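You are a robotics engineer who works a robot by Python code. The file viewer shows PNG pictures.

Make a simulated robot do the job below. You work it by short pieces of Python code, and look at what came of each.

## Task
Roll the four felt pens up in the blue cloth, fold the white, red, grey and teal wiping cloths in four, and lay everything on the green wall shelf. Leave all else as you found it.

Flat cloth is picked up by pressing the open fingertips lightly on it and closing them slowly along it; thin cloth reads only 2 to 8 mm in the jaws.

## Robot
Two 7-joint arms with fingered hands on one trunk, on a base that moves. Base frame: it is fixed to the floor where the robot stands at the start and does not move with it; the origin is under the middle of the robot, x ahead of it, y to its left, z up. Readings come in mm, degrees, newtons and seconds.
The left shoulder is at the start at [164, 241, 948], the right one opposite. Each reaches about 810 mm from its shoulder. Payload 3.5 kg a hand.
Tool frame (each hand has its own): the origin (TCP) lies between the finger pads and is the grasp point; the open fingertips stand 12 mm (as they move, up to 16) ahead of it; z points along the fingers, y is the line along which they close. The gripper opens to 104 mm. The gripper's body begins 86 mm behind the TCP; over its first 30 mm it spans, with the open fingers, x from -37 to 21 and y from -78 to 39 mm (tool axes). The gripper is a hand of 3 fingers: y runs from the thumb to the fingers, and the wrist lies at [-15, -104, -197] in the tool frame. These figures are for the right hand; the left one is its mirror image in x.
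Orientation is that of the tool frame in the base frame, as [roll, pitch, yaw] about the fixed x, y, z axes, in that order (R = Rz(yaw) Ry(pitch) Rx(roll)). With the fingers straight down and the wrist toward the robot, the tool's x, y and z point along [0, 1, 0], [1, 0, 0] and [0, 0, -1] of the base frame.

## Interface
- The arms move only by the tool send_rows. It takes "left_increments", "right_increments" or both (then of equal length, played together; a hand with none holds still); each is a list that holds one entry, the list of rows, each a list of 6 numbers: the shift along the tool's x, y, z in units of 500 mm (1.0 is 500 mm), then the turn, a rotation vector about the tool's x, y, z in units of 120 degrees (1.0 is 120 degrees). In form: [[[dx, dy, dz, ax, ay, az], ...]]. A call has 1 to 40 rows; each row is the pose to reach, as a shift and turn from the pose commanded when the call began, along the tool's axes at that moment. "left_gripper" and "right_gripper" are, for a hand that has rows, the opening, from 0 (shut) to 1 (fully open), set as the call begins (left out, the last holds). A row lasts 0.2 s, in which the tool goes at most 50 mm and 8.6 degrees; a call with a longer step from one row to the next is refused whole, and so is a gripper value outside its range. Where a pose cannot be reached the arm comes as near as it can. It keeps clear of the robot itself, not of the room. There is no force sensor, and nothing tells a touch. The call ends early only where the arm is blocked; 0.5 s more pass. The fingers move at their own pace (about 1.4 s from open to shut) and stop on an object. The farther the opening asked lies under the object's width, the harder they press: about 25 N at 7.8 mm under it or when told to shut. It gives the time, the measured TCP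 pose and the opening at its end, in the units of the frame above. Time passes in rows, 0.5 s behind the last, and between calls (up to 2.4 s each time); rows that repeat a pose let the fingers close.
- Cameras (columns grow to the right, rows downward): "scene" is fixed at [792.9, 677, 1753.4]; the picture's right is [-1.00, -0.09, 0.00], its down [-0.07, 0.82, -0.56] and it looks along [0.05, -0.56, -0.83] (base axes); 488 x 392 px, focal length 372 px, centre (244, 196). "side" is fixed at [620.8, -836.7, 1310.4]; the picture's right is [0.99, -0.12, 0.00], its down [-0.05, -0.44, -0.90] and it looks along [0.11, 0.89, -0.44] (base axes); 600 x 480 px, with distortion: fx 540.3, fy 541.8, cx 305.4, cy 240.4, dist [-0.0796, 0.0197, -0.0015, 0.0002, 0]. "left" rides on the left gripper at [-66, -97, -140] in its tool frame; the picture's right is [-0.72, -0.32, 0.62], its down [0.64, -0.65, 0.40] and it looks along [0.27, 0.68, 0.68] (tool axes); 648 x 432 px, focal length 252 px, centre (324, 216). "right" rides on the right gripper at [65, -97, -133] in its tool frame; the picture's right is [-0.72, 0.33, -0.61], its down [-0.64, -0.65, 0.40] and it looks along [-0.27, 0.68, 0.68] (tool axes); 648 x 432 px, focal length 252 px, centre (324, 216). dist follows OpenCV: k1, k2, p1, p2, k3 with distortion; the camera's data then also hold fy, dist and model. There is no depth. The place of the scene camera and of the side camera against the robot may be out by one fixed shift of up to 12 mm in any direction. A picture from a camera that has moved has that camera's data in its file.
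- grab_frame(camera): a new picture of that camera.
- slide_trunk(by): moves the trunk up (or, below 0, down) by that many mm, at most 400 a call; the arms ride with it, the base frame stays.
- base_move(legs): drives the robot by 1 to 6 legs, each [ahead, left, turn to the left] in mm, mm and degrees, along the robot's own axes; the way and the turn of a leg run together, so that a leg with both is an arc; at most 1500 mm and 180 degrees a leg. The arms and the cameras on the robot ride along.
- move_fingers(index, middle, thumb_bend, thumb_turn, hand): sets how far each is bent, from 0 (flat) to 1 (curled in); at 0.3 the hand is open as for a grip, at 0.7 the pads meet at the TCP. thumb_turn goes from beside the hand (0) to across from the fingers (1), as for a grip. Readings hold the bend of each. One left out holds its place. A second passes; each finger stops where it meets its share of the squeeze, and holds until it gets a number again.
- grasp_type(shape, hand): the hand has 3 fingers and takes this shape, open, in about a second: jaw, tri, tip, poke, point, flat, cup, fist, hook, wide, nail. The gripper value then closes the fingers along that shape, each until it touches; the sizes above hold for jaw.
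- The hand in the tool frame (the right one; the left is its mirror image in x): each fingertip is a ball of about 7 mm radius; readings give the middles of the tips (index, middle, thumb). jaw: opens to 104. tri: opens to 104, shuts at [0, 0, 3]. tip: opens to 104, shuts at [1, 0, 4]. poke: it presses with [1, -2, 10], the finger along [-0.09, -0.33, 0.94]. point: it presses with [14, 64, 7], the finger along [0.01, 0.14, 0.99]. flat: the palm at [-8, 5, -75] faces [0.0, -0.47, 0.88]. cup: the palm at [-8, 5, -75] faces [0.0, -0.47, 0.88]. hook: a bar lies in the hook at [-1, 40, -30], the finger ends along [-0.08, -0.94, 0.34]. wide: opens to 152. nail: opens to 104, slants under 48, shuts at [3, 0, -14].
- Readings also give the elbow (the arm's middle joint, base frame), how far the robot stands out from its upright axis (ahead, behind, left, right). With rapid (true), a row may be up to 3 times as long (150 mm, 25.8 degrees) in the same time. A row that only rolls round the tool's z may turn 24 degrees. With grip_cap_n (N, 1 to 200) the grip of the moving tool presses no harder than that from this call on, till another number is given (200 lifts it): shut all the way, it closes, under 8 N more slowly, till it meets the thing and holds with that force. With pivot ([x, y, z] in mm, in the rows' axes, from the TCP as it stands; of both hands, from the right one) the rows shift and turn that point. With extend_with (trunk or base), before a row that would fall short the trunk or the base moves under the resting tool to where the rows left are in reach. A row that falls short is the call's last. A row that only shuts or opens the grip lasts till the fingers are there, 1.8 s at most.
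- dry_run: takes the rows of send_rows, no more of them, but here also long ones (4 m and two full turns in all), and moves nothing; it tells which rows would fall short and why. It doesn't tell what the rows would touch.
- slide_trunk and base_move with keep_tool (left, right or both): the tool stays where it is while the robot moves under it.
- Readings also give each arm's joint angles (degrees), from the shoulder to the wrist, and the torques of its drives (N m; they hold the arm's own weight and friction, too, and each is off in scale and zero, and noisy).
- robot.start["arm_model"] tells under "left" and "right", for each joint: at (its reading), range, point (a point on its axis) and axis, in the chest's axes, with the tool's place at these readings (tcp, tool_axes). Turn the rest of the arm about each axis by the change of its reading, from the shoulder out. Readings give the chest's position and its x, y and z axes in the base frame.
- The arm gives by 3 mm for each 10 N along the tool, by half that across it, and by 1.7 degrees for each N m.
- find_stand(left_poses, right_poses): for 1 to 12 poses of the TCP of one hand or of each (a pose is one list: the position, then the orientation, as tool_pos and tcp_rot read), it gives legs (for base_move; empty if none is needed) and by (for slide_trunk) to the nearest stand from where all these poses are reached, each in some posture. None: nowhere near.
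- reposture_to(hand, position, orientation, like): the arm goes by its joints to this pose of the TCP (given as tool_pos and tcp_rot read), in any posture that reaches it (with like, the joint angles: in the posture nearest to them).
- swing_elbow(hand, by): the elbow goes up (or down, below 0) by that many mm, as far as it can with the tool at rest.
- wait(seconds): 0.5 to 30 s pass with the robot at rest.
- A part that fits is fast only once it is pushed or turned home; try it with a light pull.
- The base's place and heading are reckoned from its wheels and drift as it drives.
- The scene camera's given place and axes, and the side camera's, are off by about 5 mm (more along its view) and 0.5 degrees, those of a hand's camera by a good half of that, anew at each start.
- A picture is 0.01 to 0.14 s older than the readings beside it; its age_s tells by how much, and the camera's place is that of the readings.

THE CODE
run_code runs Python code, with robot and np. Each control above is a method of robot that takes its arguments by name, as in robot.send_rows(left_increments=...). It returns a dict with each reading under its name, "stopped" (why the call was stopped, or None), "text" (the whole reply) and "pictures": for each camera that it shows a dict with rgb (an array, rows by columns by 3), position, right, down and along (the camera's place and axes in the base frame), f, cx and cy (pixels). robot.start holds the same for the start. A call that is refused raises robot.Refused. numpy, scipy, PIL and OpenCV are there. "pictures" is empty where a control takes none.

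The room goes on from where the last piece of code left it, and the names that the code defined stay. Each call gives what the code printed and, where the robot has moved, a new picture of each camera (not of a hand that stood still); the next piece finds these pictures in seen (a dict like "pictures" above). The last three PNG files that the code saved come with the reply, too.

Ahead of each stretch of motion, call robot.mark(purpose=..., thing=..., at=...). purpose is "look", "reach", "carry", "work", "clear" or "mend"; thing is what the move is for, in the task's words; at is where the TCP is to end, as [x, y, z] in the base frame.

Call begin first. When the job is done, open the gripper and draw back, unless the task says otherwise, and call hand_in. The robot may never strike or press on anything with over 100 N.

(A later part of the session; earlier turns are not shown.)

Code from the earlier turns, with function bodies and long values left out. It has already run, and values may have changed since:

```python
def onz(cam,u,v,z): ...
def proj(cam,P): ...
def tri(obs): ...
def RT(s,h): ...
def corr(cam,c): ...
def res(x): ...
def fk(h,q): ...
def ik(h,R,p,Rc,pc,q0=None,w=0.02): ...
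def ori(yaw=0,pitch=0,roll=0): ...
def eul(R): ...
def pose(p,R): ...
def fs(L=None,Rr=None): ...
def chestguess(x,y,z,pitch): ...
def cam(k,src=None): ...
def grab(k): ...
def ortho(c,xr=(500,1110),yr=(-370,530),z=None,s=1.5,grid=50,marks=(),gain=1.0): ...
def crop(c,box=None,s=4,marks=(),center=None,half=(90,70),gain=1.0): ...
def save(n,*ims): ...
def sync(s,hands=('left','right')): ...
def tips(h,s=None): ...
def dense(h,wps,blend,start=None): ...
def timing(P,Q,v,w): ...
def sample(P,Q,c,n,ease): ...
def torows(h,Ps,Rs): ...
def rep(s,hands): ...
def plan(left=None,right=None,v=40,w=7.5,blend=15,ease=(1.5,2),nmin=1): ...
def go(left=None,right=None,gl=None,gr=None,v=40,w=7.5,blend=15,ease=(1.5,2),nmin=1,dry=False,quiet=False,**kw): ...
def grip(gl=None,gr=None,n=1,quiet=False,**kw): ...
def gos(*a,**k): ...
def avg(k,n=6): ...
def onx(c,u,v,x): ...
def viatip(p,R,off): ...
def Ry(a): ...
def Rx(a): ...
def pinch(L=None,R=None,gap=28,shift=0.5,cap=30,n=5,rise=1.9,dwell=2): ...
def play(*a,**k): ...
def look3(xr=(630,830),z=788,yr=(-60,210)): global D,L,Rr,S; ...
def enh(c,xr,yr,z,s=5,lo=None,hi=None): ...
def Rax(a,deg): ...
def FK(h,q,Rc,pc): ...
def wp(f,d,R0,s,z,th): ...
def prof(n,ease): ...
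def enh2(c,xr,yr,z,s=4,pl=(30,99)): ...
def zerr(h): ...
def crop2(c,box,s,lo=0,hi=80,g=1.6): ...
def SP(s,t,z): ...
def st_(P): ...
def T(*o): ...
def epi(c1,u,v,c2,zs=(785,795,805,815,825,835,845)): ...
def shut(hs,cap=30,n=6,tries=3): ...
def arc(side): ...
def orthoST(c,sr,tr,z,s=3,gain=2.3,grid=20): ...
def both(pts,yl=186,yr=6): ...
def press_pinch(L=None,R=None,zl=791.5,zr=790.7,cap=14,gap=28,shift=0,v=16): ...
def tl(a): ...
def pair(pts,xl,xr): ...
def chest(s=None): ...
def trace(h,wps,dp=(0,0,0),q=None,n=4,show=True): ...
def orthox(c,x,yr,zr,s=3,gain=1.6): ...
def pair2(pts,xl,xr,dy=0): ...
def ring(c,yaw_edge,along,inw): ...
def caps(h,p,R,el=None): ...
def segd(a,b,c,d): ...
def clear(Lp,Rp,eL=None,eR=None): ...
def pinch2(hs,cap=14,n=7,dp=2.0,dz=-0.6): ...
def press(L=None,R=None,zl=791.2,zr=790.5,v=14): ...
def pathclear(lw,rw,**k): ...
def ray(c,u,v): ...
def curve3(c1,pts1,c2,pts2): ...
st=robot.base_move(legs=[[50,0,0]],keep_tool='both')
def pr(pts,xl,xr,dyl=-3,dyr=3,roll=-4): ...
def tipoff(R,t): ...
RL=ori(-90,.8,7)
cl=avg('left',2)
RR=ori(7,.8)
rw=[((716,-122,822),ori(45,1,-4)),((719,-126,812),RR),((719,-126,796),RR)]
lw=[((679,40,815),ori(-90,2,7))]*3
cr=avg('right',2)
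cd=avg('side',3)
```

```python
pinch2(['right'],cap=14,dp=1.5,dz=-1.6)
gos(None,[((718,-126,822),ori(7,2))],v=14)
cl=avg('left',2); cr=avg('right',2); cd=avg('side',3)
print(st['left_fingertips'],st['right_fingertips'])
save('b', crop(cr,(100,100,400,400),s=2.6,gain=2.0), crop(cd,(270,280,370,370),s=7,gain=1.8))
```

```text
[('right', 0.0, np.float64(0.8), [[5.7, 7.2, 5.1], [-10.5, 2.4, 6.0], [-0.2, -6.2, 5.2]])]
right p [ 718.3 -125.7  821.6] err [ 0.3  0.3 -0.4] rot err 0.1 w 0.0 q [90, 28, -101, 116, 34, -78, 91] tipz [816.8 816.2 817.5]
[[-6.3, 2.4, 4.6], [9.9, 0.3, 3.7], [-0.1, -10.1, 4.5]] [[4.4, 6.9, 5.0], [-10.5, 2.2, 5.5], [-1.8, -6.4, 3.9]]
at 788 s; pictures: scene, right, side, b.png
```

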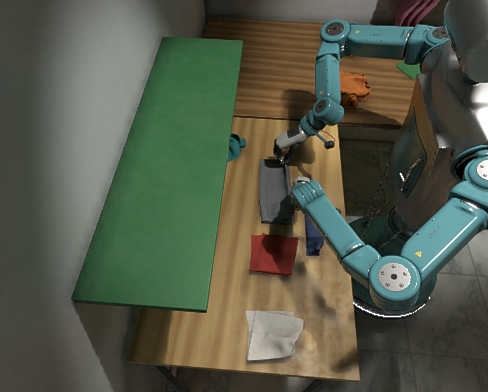

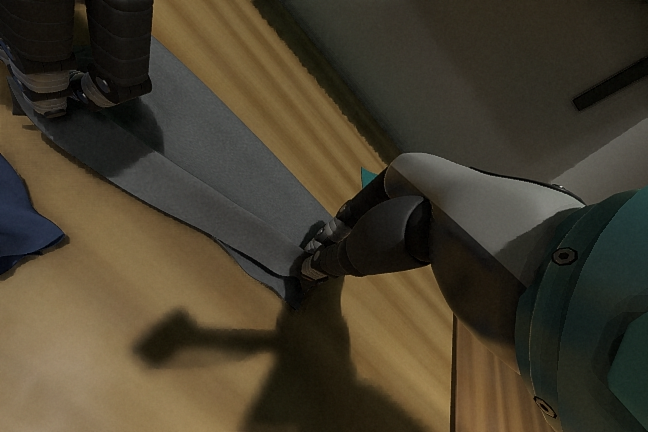

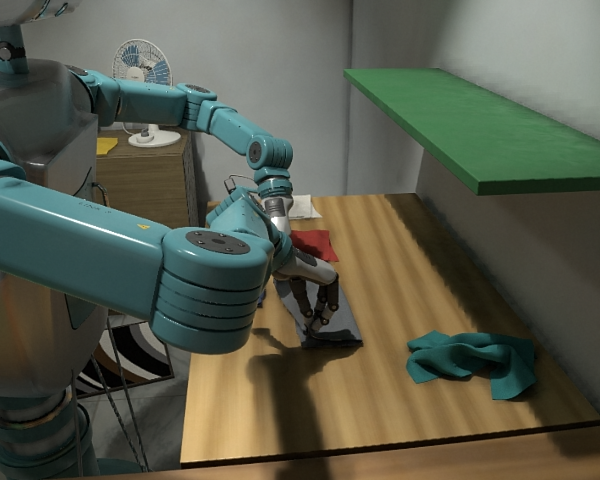

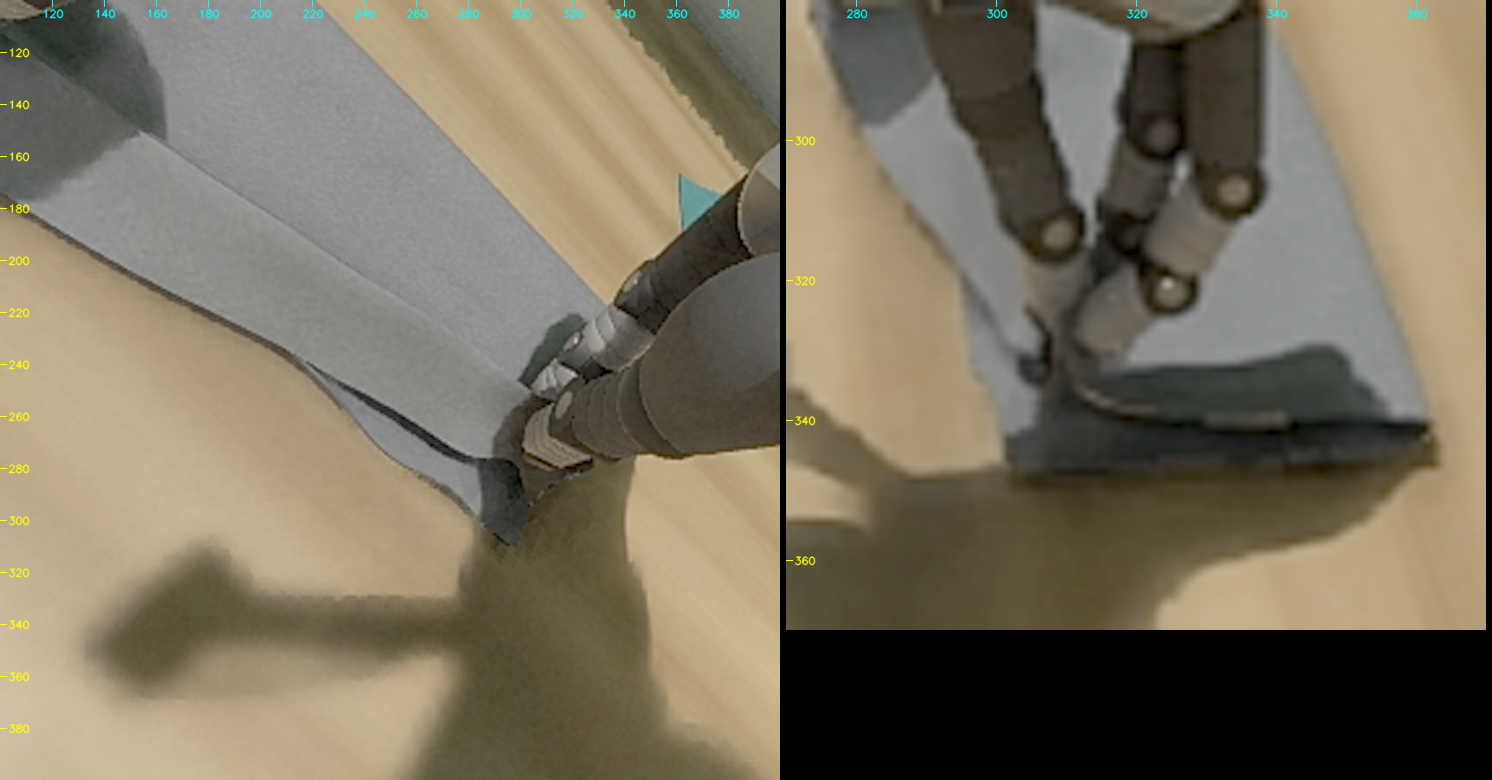

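```python
lw=[((735,50,872),ori(-90,3,9)),((798,54,893),ori(-90,3,12)),((793,54,868),ori(-90,3,8)),((783,54,845),ori(-90,3,4))]
rw=[((760,-128,862),ori(4,-2)),((808,-128,879),ori(2,-10)),((801,-128,853),ori(2,-22)),((790,-128,829),ori(2,-31))]
print(pathclear(lw,rw,v=20)); trace('left',lw); trace('right',rw)
robot.mark(purpose='mend',thing='grey cloth, lay the upper layer anew',at=[790,-128,829])
gos(lw,rw,v=20,blend=4)
cl=avg('left',2); cr=avg('right',2); cs=avg('scene',4); cd=avg('side',3)
save('a', ortho(cl,(660,860),(-190,130),z=785,s=2.4,grid=20,gain=1.5), ortho(cr,(660,860),(-190,130),z=785,s=2.4,grid=20,gain=1.5))
save('b', crop(cd,(260,220,400,380),s=5,gain=1.3), crop(cs,(230,130,330,240),s=7,gain=1.3))
```

```text
(47, 'back', 'cam', 6)
left [798.  54. 893.] q [ 78.  38. -62.  86.  94. -66. -55.] err 0.0 margin 49 elbow [ 549.  333. 1041.] wrist [ 772.  169. 1083.]
left [793.  54. 868.] q [ 76.  36. -62.  82.  95. -68. -56.] err 0.0 margin 47 elbow [ 550.  325. 1031.] wrist [ 780.  169. 1060.]
left [783.  54. 845.] q [ 74.  35. -63.  80.  96. -69. -57.] err 0.0 margin 46 elbow [ 549.  320. 1021.] wrist [ 784.  169. 1037.]
right [ 808. -128.  879.] q [ 96.  20. -91.  86.  61. -76.  68.] err 0.0 margin 39 elbow [ 602. -389. 1106.] wrist [ 740. -146. 1091.]
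right [ 801. -128.  853.] q [ 95.  15. -91.  73.  72. -78.  58.] err 0.0 margin 37 elbow [ 607. -364. 1097.] wrist [ 779. -144. 1075.]
right [ 790. -128.  829.] q [ 92.  11. -91.  62.  79. -80.  50.] err 0.0 margin 34 elbow [ 608. -341. 1084.] wrist [ 803. -143. 1052.]
left p [783.6  53.7 845.1] err [ 0.6 -0.3  0.1] rot err 0.3 w 0.0 q [84, 38, -80, 79, 108, -59, -60] tipz [841.1 841.3 840.9]
right p [ 789.9 -127.4  828.7] err [-0.1  0.6 -0.3] rot err 0.4 w 0.0 q [91, 11, -89, 62, 78, -80, 50] tipz [820.9 822.1 828.2]
at 791 s; pictures: scene, right, left, side, a.png, b.png
```

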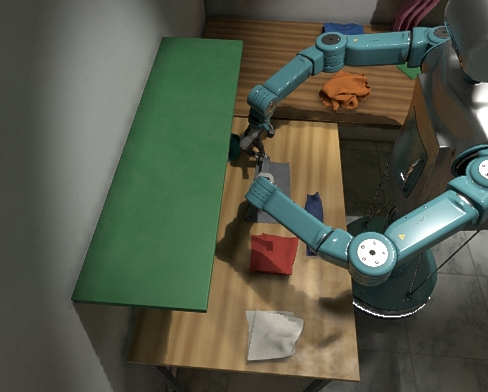

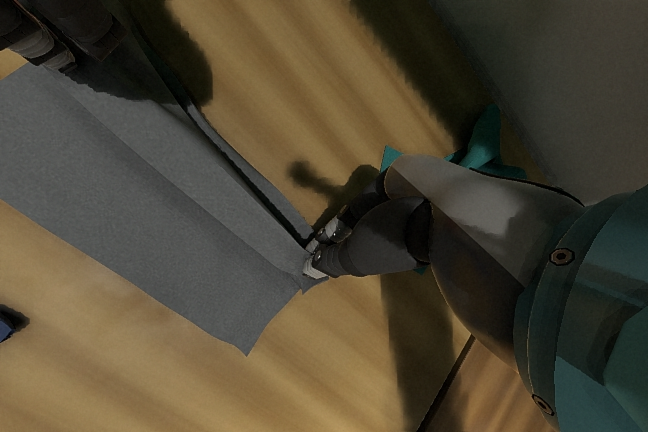

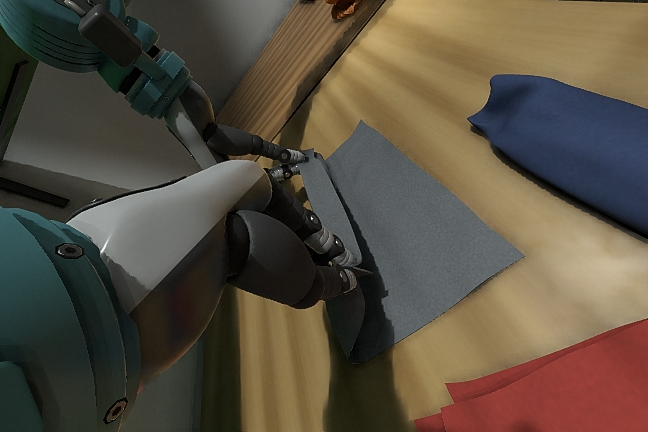

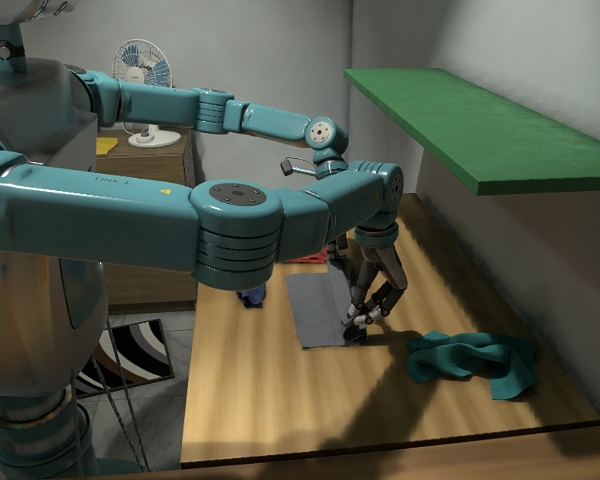

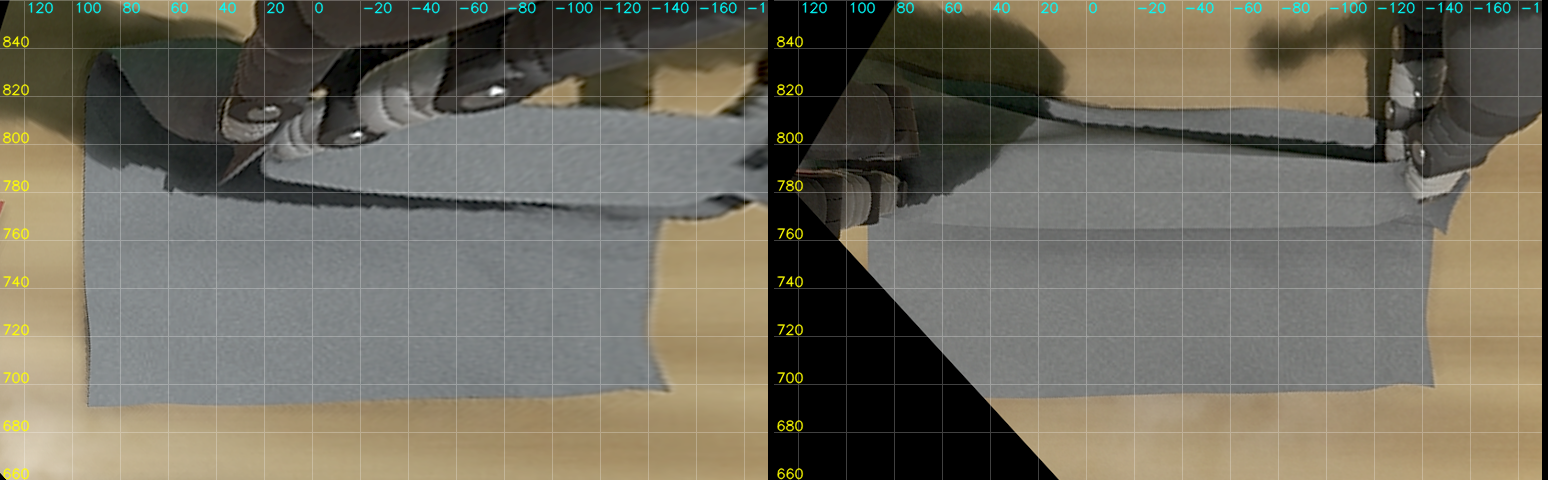

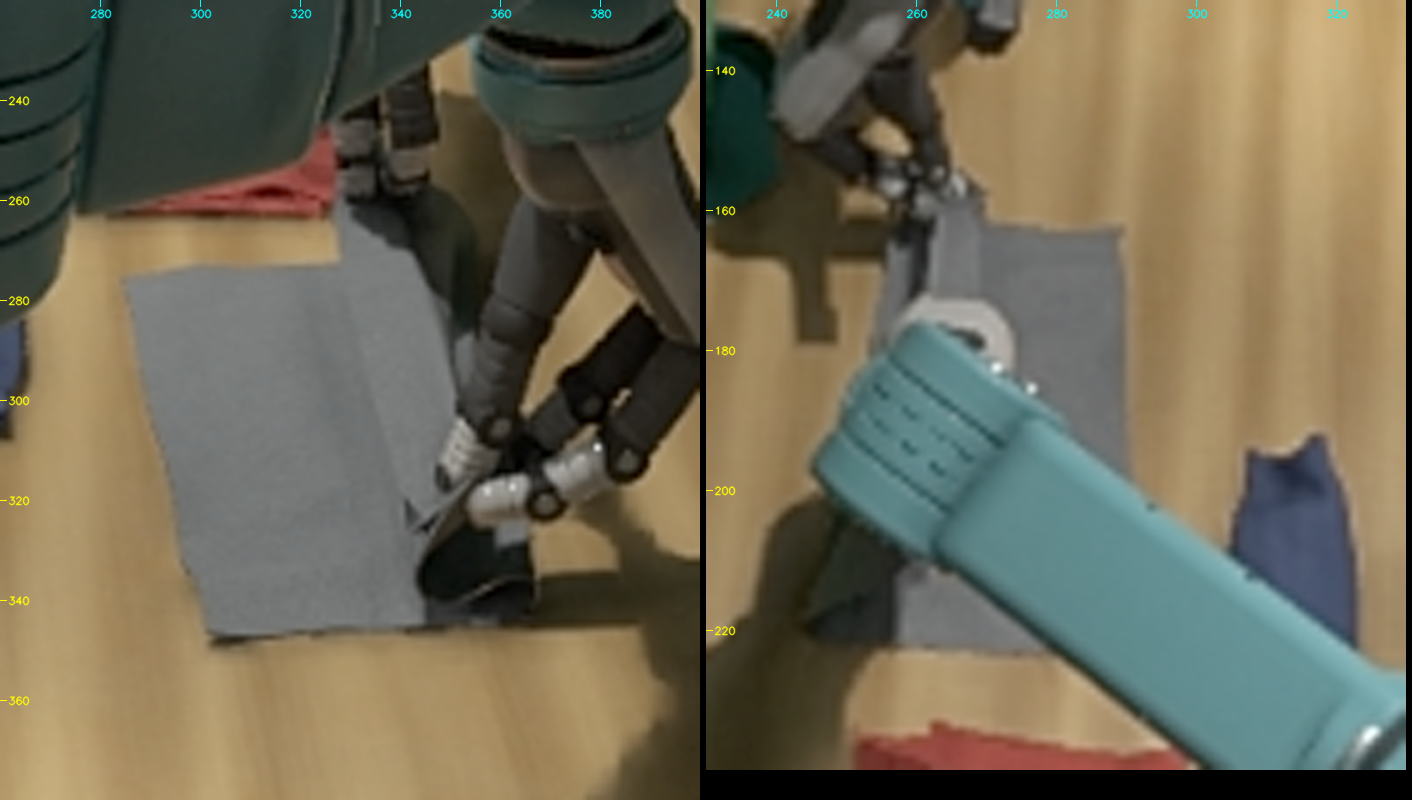

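```python
lw=[((748,57,821),ori(-90,3,0)),((716,59,806),ori(-90,2,0)),((708,60,798),ori(-90,1,0))]
rw=[((765,-126,819),ori(2,-33)),((742,-126,811),ori(2,-28)),((738,-126,799),ori(2,-10))]
robot.mark(purpose='work',thing='grey cloth, first fold: edge onto edge',at=[738,-126,799])
gos(lw,rw,v=16,blend=4)
cl=avg('left',2); cr=avg('right',2); cs=avg('scene',4); cd=avg('side',3)
save('a', ortho(cl,(660,860),(-190,130),z=785,s=2.4,grid=20,gain=1.5), ortho(cr,(660,860),(-190,130),z=785,s=2.4,grid=20,gain=1.5))
save('b', crop(cd,(260,240,400,380),s=5,gain=1.3), crop(cl,(260,120,460,400),s=2.8,gain=1.7))
```

```text
left p [707.7  58.9 798.3] err [-0.3 -1.1  0.3] rot err 0.2 w 0.0 q [79, 45, -85, 95, 102, -53, -51] tipz [795.2 794.2 793.4]
right p [ 737.5 -123.8  800.6] err [-0.5  2.2  1.6] rot err 0.5 w 0.0 q [89, 23, -98, 101, 50, -75, 83] tipz [794.5 794.2 797.9]
at 793 s; pictures: scene, right, left, side, a.png, b.png
```

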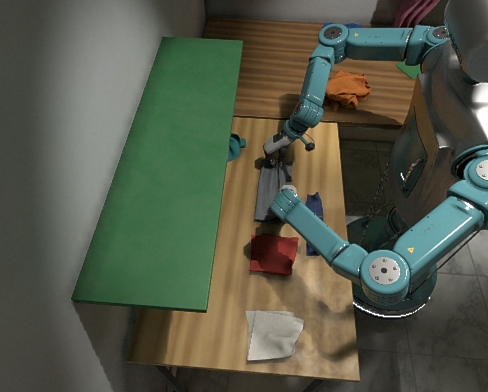

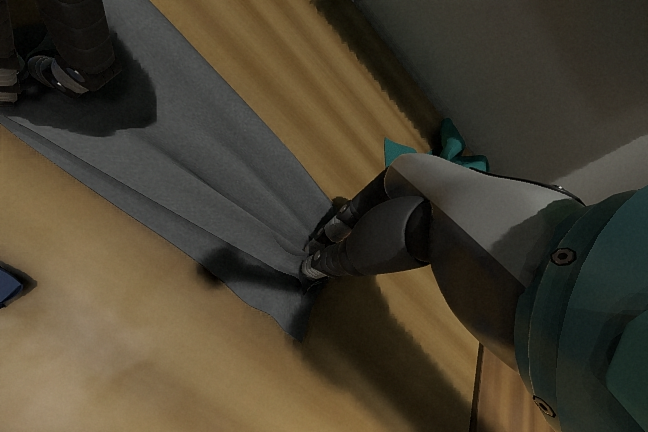

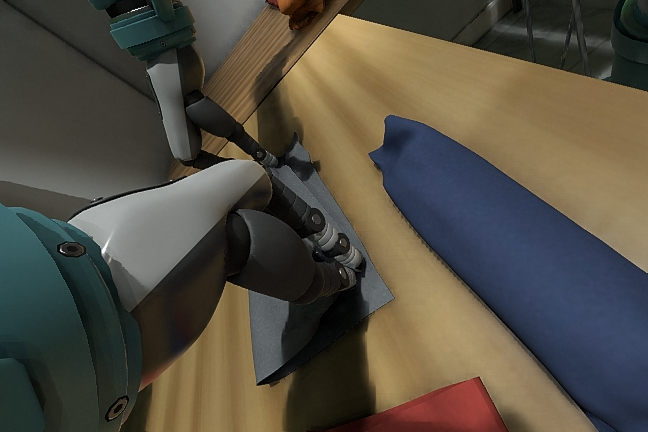

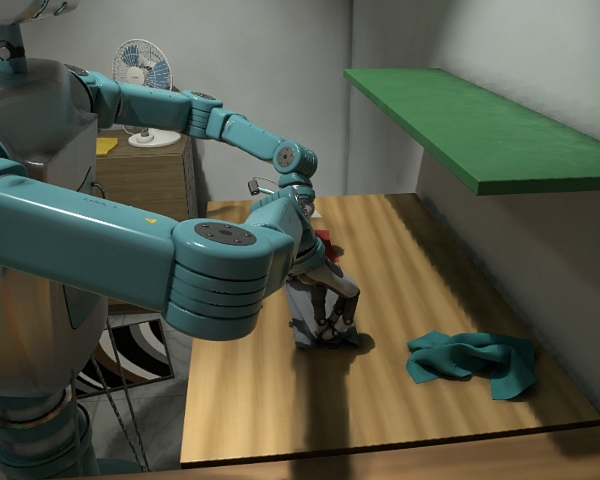

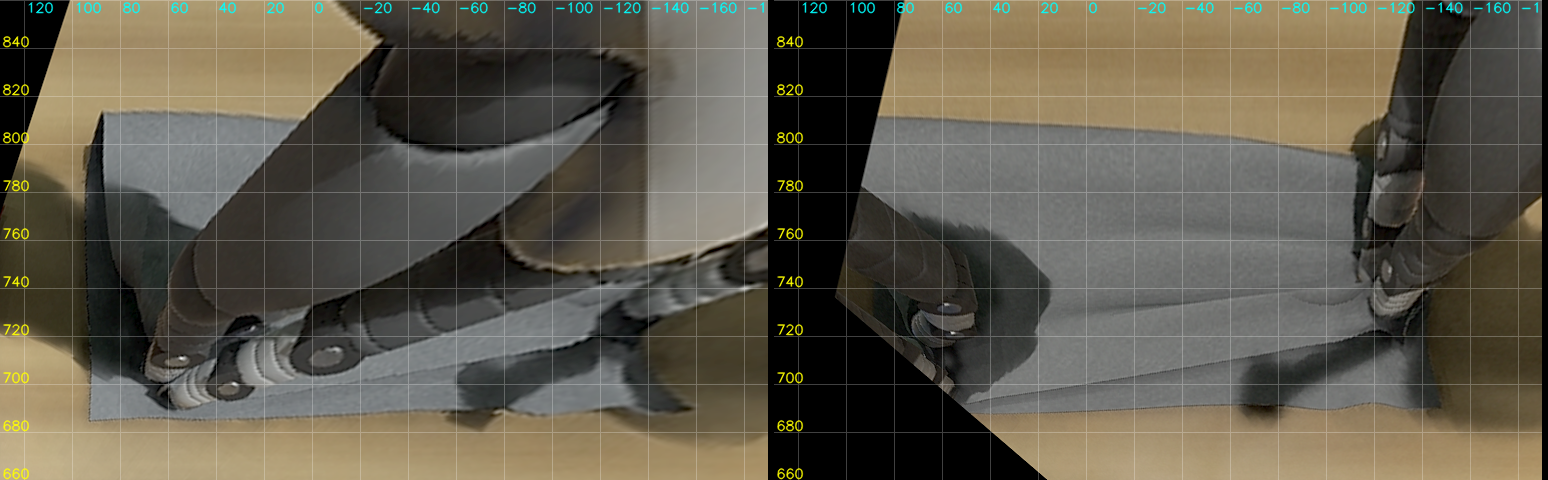

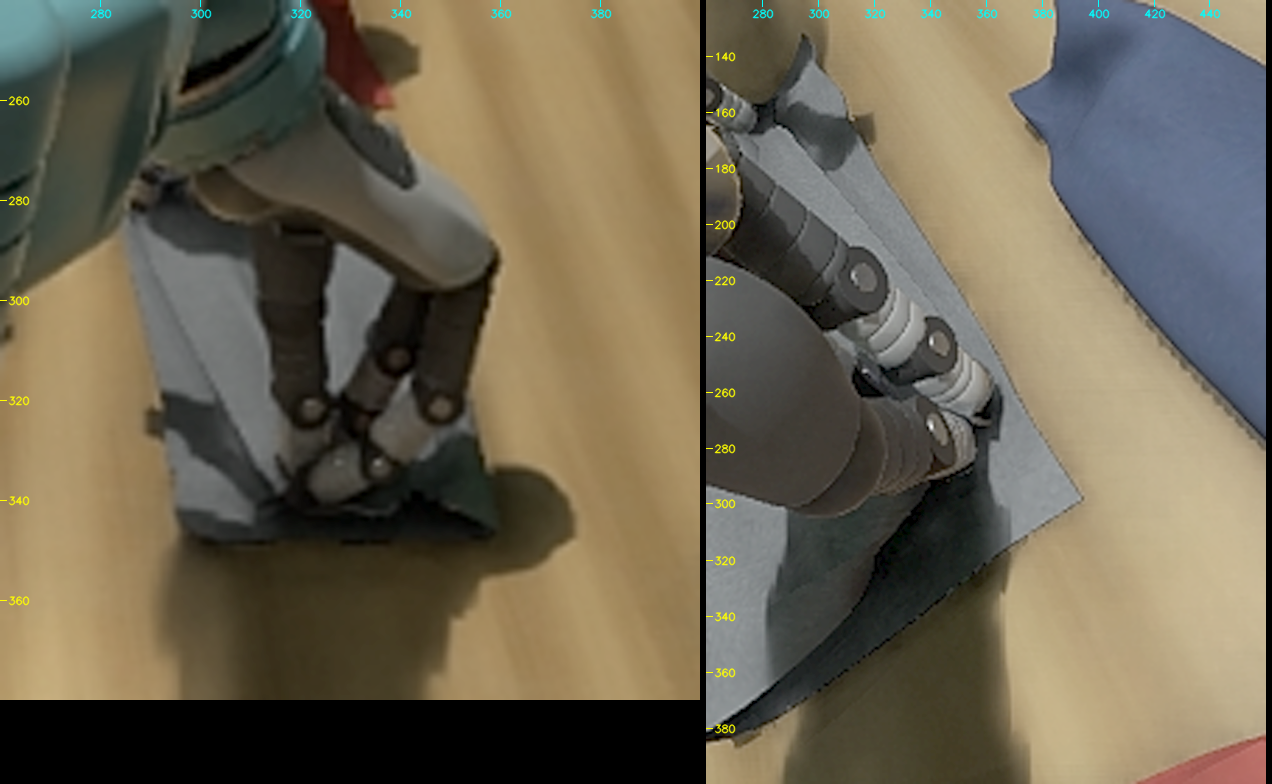

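```python
cr=avg('right',4); cd=avg('side',8); cs=avg('scene',8)
save('b', crop(cd,(285,315,370,360),s=12,gain=2.2))
save('a', crop(cr,(220,160,400,360),s=4,gain=2.4), crop(cs,(245,140,305,195),s=12,gain=1.8))
print(st['right_fingertips'],st['left_fingertips'])
```

```text
[[4.4, 6.9, 5.0], [-10.7, 1.4, 6.2], [-1.8, -5.1, 3.6]] [[-10.1, -0.5, 3.1], [11.7, -0.2, 4.1], [0.6, -9.9, 4.7]]
at 793 s; pictures: b.png, a.png
```

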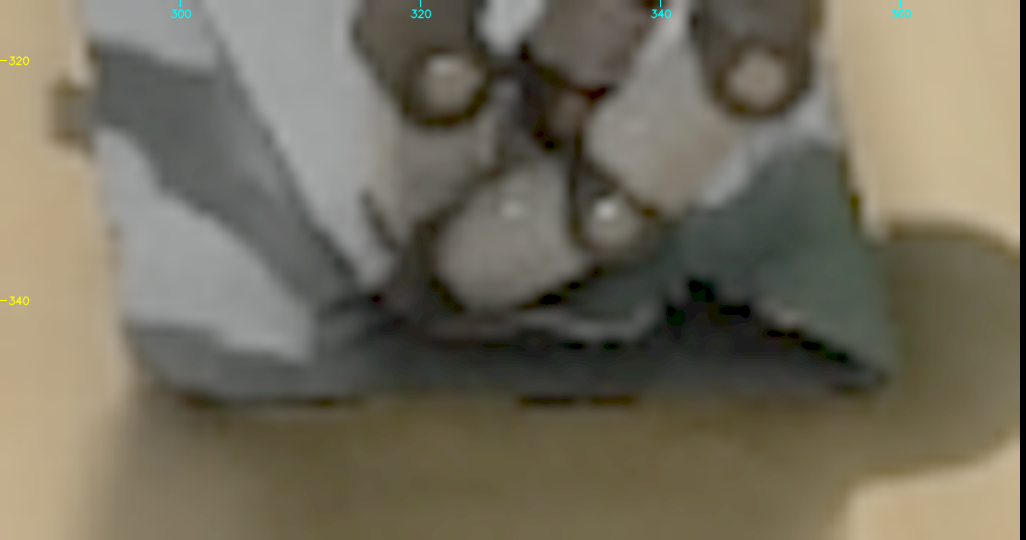

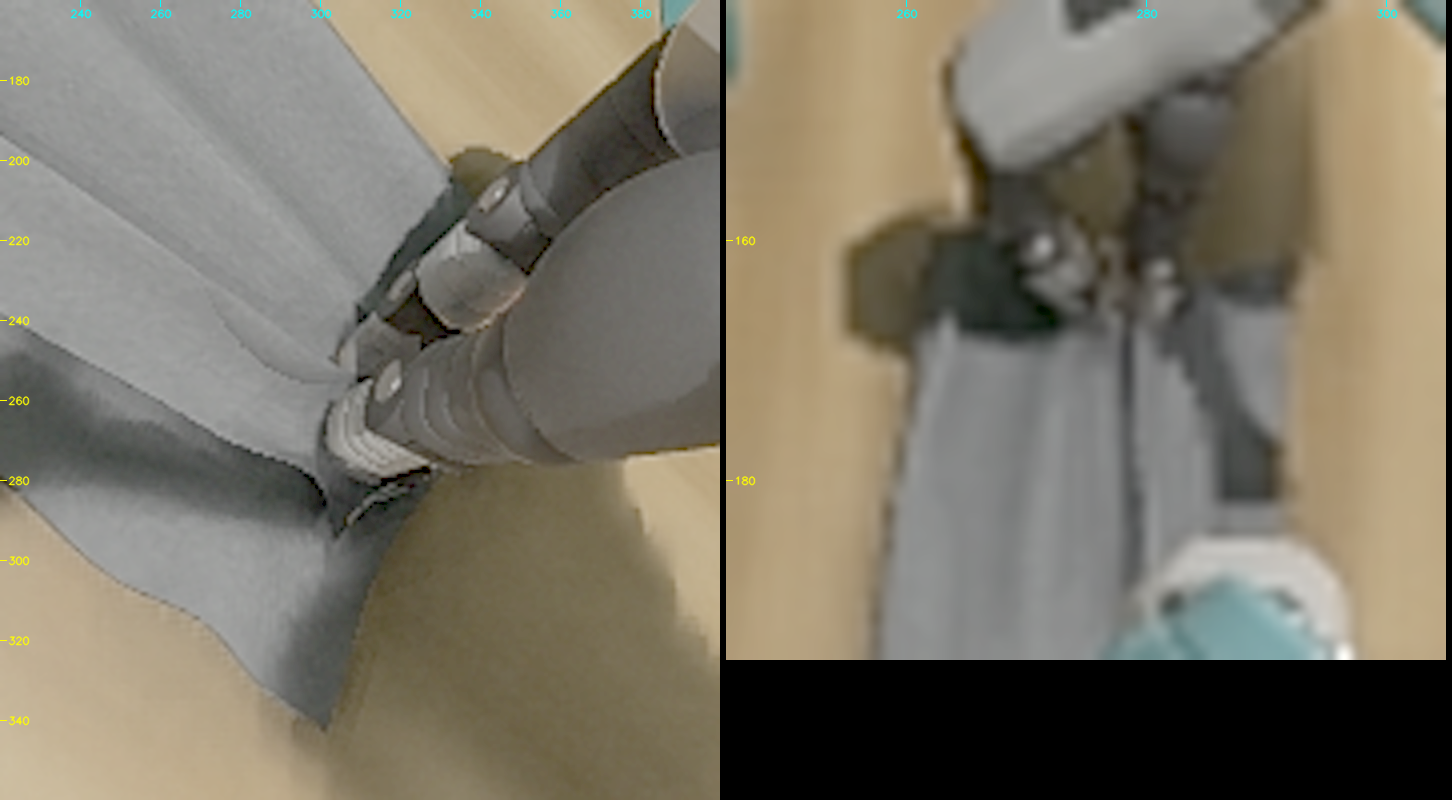

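```python
lw=[((707,58,798),ori(-90,1,0)),((707,58,797),ori(-90,1,0)),((706,58,795.3),ori(-90,1,0))]
rw=[((731,-122,807),ori(2,-18)),((714,-123,805),ori(2,-14)),((714,-124,796),ori(2,1))]
gos(lw,rw,v=12,blend=4)
print(zerr('left'),zerr('right'))
cr=avg('right',2); cd=avg('side',3)
save('b', crop(cd,(280,305,375,365),s=8,gain=2.0), crop(cr,(220,160,400,360),s=3,gain=2.2))
save('a', ortho(cr,(660,860),(-190,130),z=785,s=2.4,grid=20,gain=1.6))
```

```text
left p [706.6  58.1 797.2] err [ 0.5 -0.   1.8] rot err 0.3 w 0.0 q [79, 45, -85, 95, 102, -53, -51] tipz [792.9 793.2 793. ]
right p [ 713.8 -123.5  797.3] err [-0.2  0.5  1.3] rot err 0.4 w 0.0 q [88, 25, -103, 113, 32, -80, 97] tipz [792.5 792.1 793.6]
1.847860719884352 1.2999999999998408
at 794 s; pictures: scene, right, side, b.png, a.png
```

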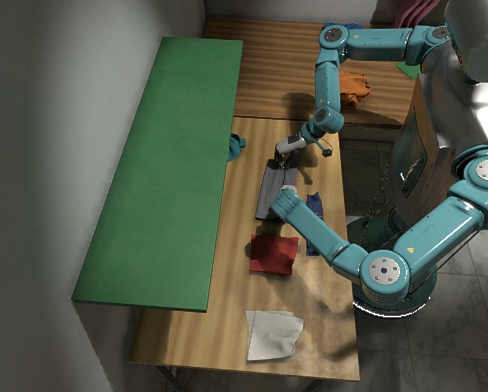

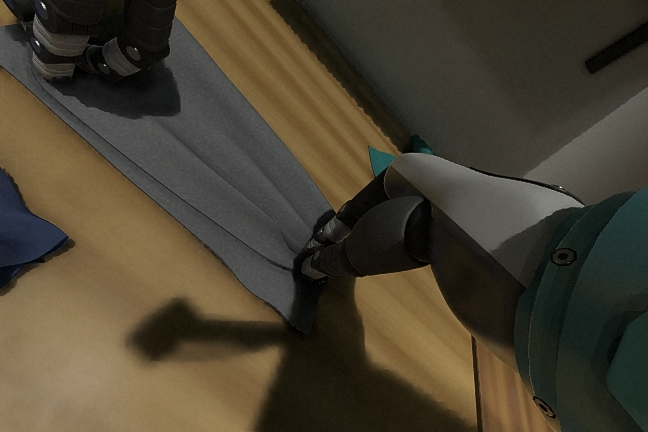

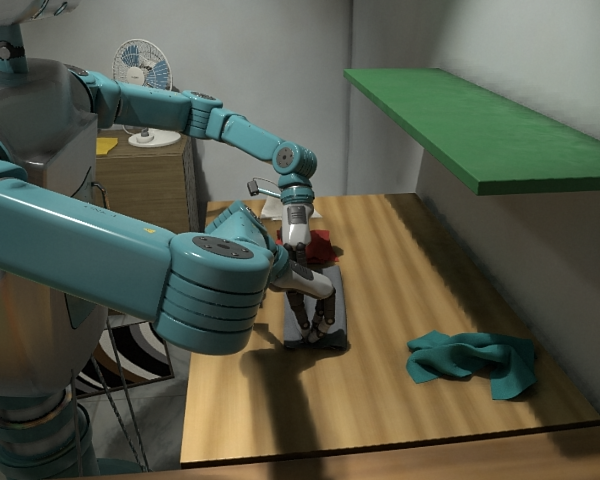

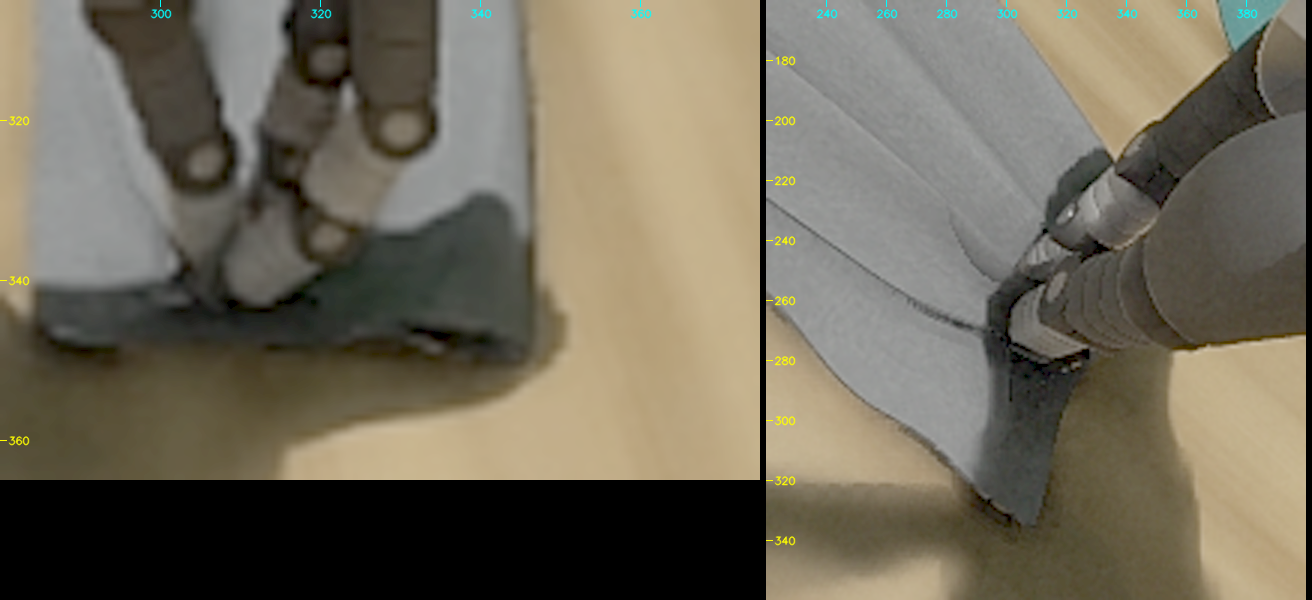

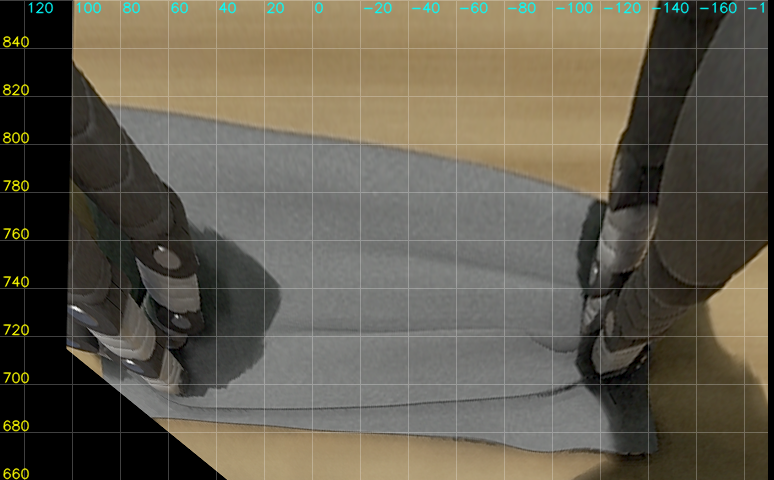

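```python
robot.mark(purpose='clear',thing='grey cloth, first fold',at=[701,-124,796])
gos([((706,70,795.5),ori(-90,1,0))],[((701,-125,795.5),ori(2,1))],gl=30,gr=36,nmin=3,ease=(1,1))
print(zerr('left'),zerr('right'))
cl=avg('left',2); cr=avg('right',2); cd=avg('side',3)
save('b', crop(cd,(270,305,365,365),s=8,gain=2.0), crop(cr,(220,160,400,360),s=3,gain=2.2), crop(cl,(260,160,440,400),s=2.5,gain=2.0))
save('a', ortho(cr,(640,840),(-190,130),z=785,s=2.4,grid=20,gain=1.6), ortho(cl,(640,840),(-190,130),z=785,s=2.4,grid=20,gain=1.6))
```

```text
left p [706.3  70.2 795.4] err [ 0.3  0.2 -0.1] rot err 0.2 w 31.1 q [78, 47, -84, 95, 103, -54, -53] tipz [791.2 791.7 791. ]
right p [ 701.7 -125.2  795.8] err [ 0.7 -0.2  0.3] rot err 0.3 w 35.0 q [88, 25, -104, 116, 32, -81, 99] tipz [792.1 792.3 792.4]
-0.10000000000002274 0.2999999999999545
at 795 s; pictures: scene, right, left, side, b.png, a.png
```

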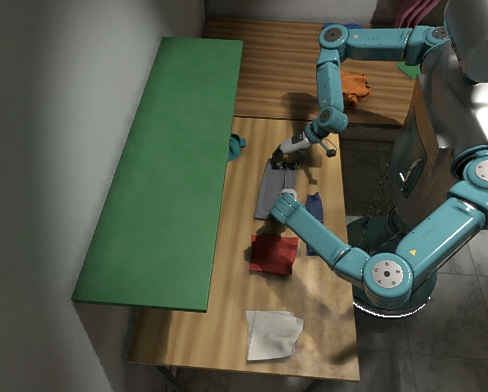

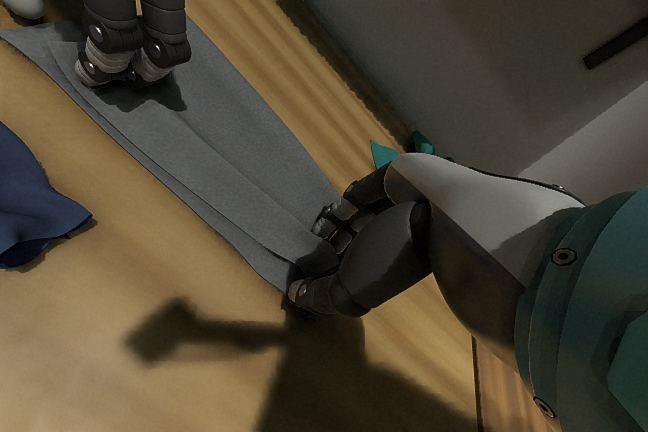

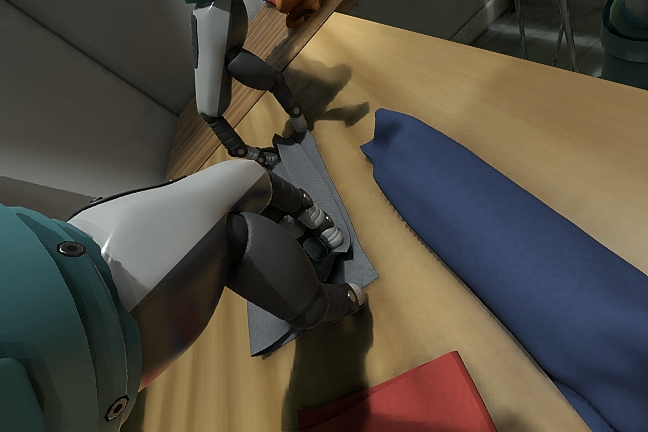

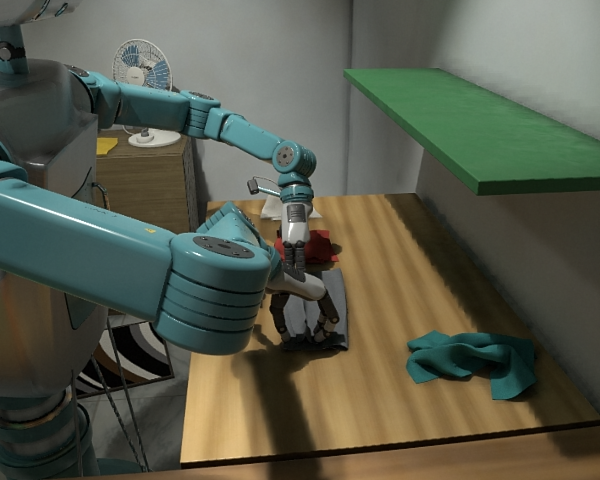

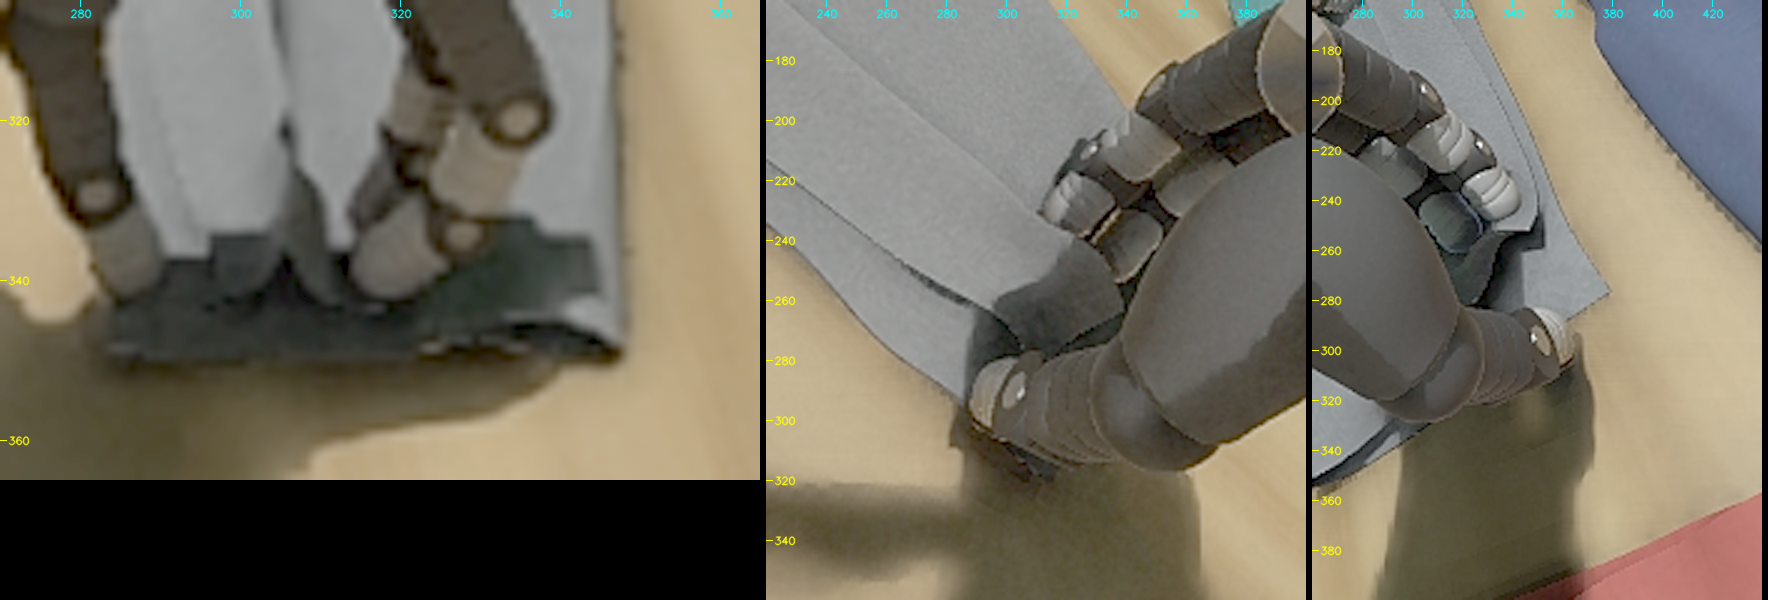

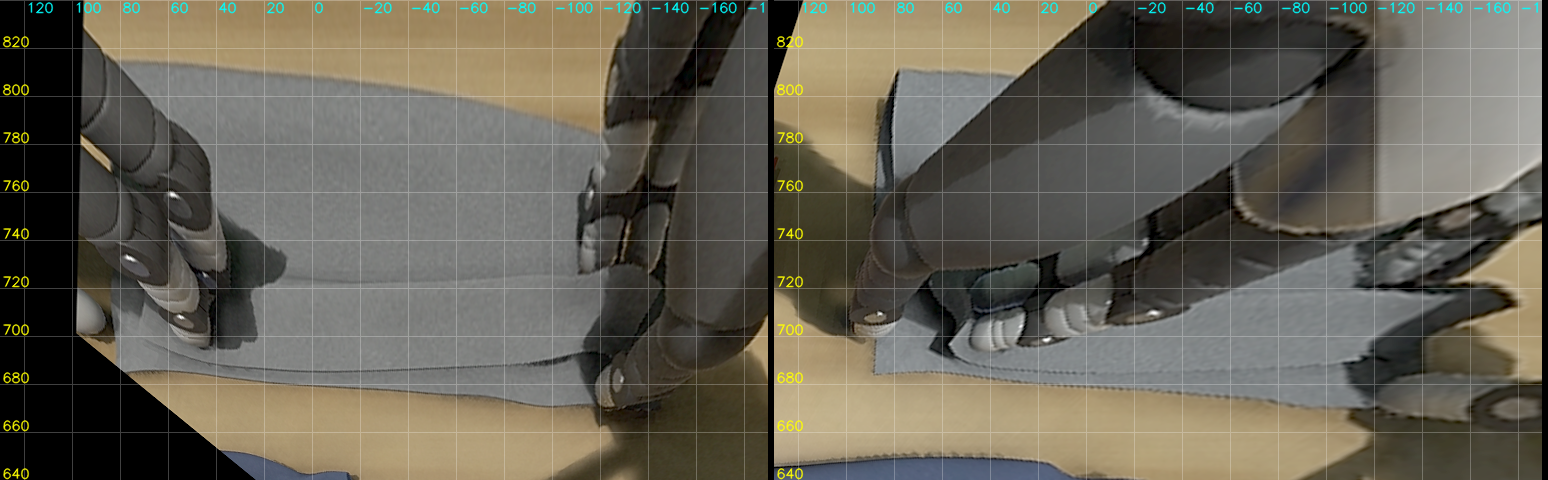

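```python
robot.mark(purpose='mend',thing='grey cloth, ridges at the corners',at=[720,-128,815])
gos([((706,70,814),ori(-90,1,0)),((704,42,815),ori(-90,1,0))],[((701,-125,818),ori(2,1)),((721,-128,819),ori(0,1))],gr=30,v=20,blend=5)
cl=avg('left',3); cr=avg('right',3); cd=avg('side',4); cs=avg('scene',4)
print(tips('left'),tips('right'))
save('b', crop(cd,(270,305,365,365),s=7,gain=2.0), crop(cr,(220,180,400,400),s=3,gain=2.2), crop(cl,(280,200,440,420),s=3,gain=2.0))
save('a', ortho(cr,(640,840),(-190,130),z=785,s=2.4,grid=20,gain=1.6), ortho(cl,(640,840),(-190,130),z=785,s=2.4,grid=20,gain=1.6))
```

```text
left p [704.1  41.9 814.9] err [ 0.1 -0.1 -0.1] rot err 0.1 w 30.2 q [82, 44, -86, 98, 101, -54, -46] tipz [811.3 811.7 810.5]
right p [ 721.5 -127.7  819.2] err [0.5 0.3 0.2] rot err 0.3 w 30.5 q [90, 25, -101, 114, 36, -82, 97] tipz [815.3 816.  815.4]
[[698.5  20.2 811.3]
 [715.   19.9 811.7]
 [704.4  64.6 810.5]] [[ 743.8 -121.6  815.3]
 [ 743.9 -138.3  816. ]
 [ 699.8 -127.7  815.4]]
at 797 s; pictures: scene, right, left, side, b.png, a.png
```

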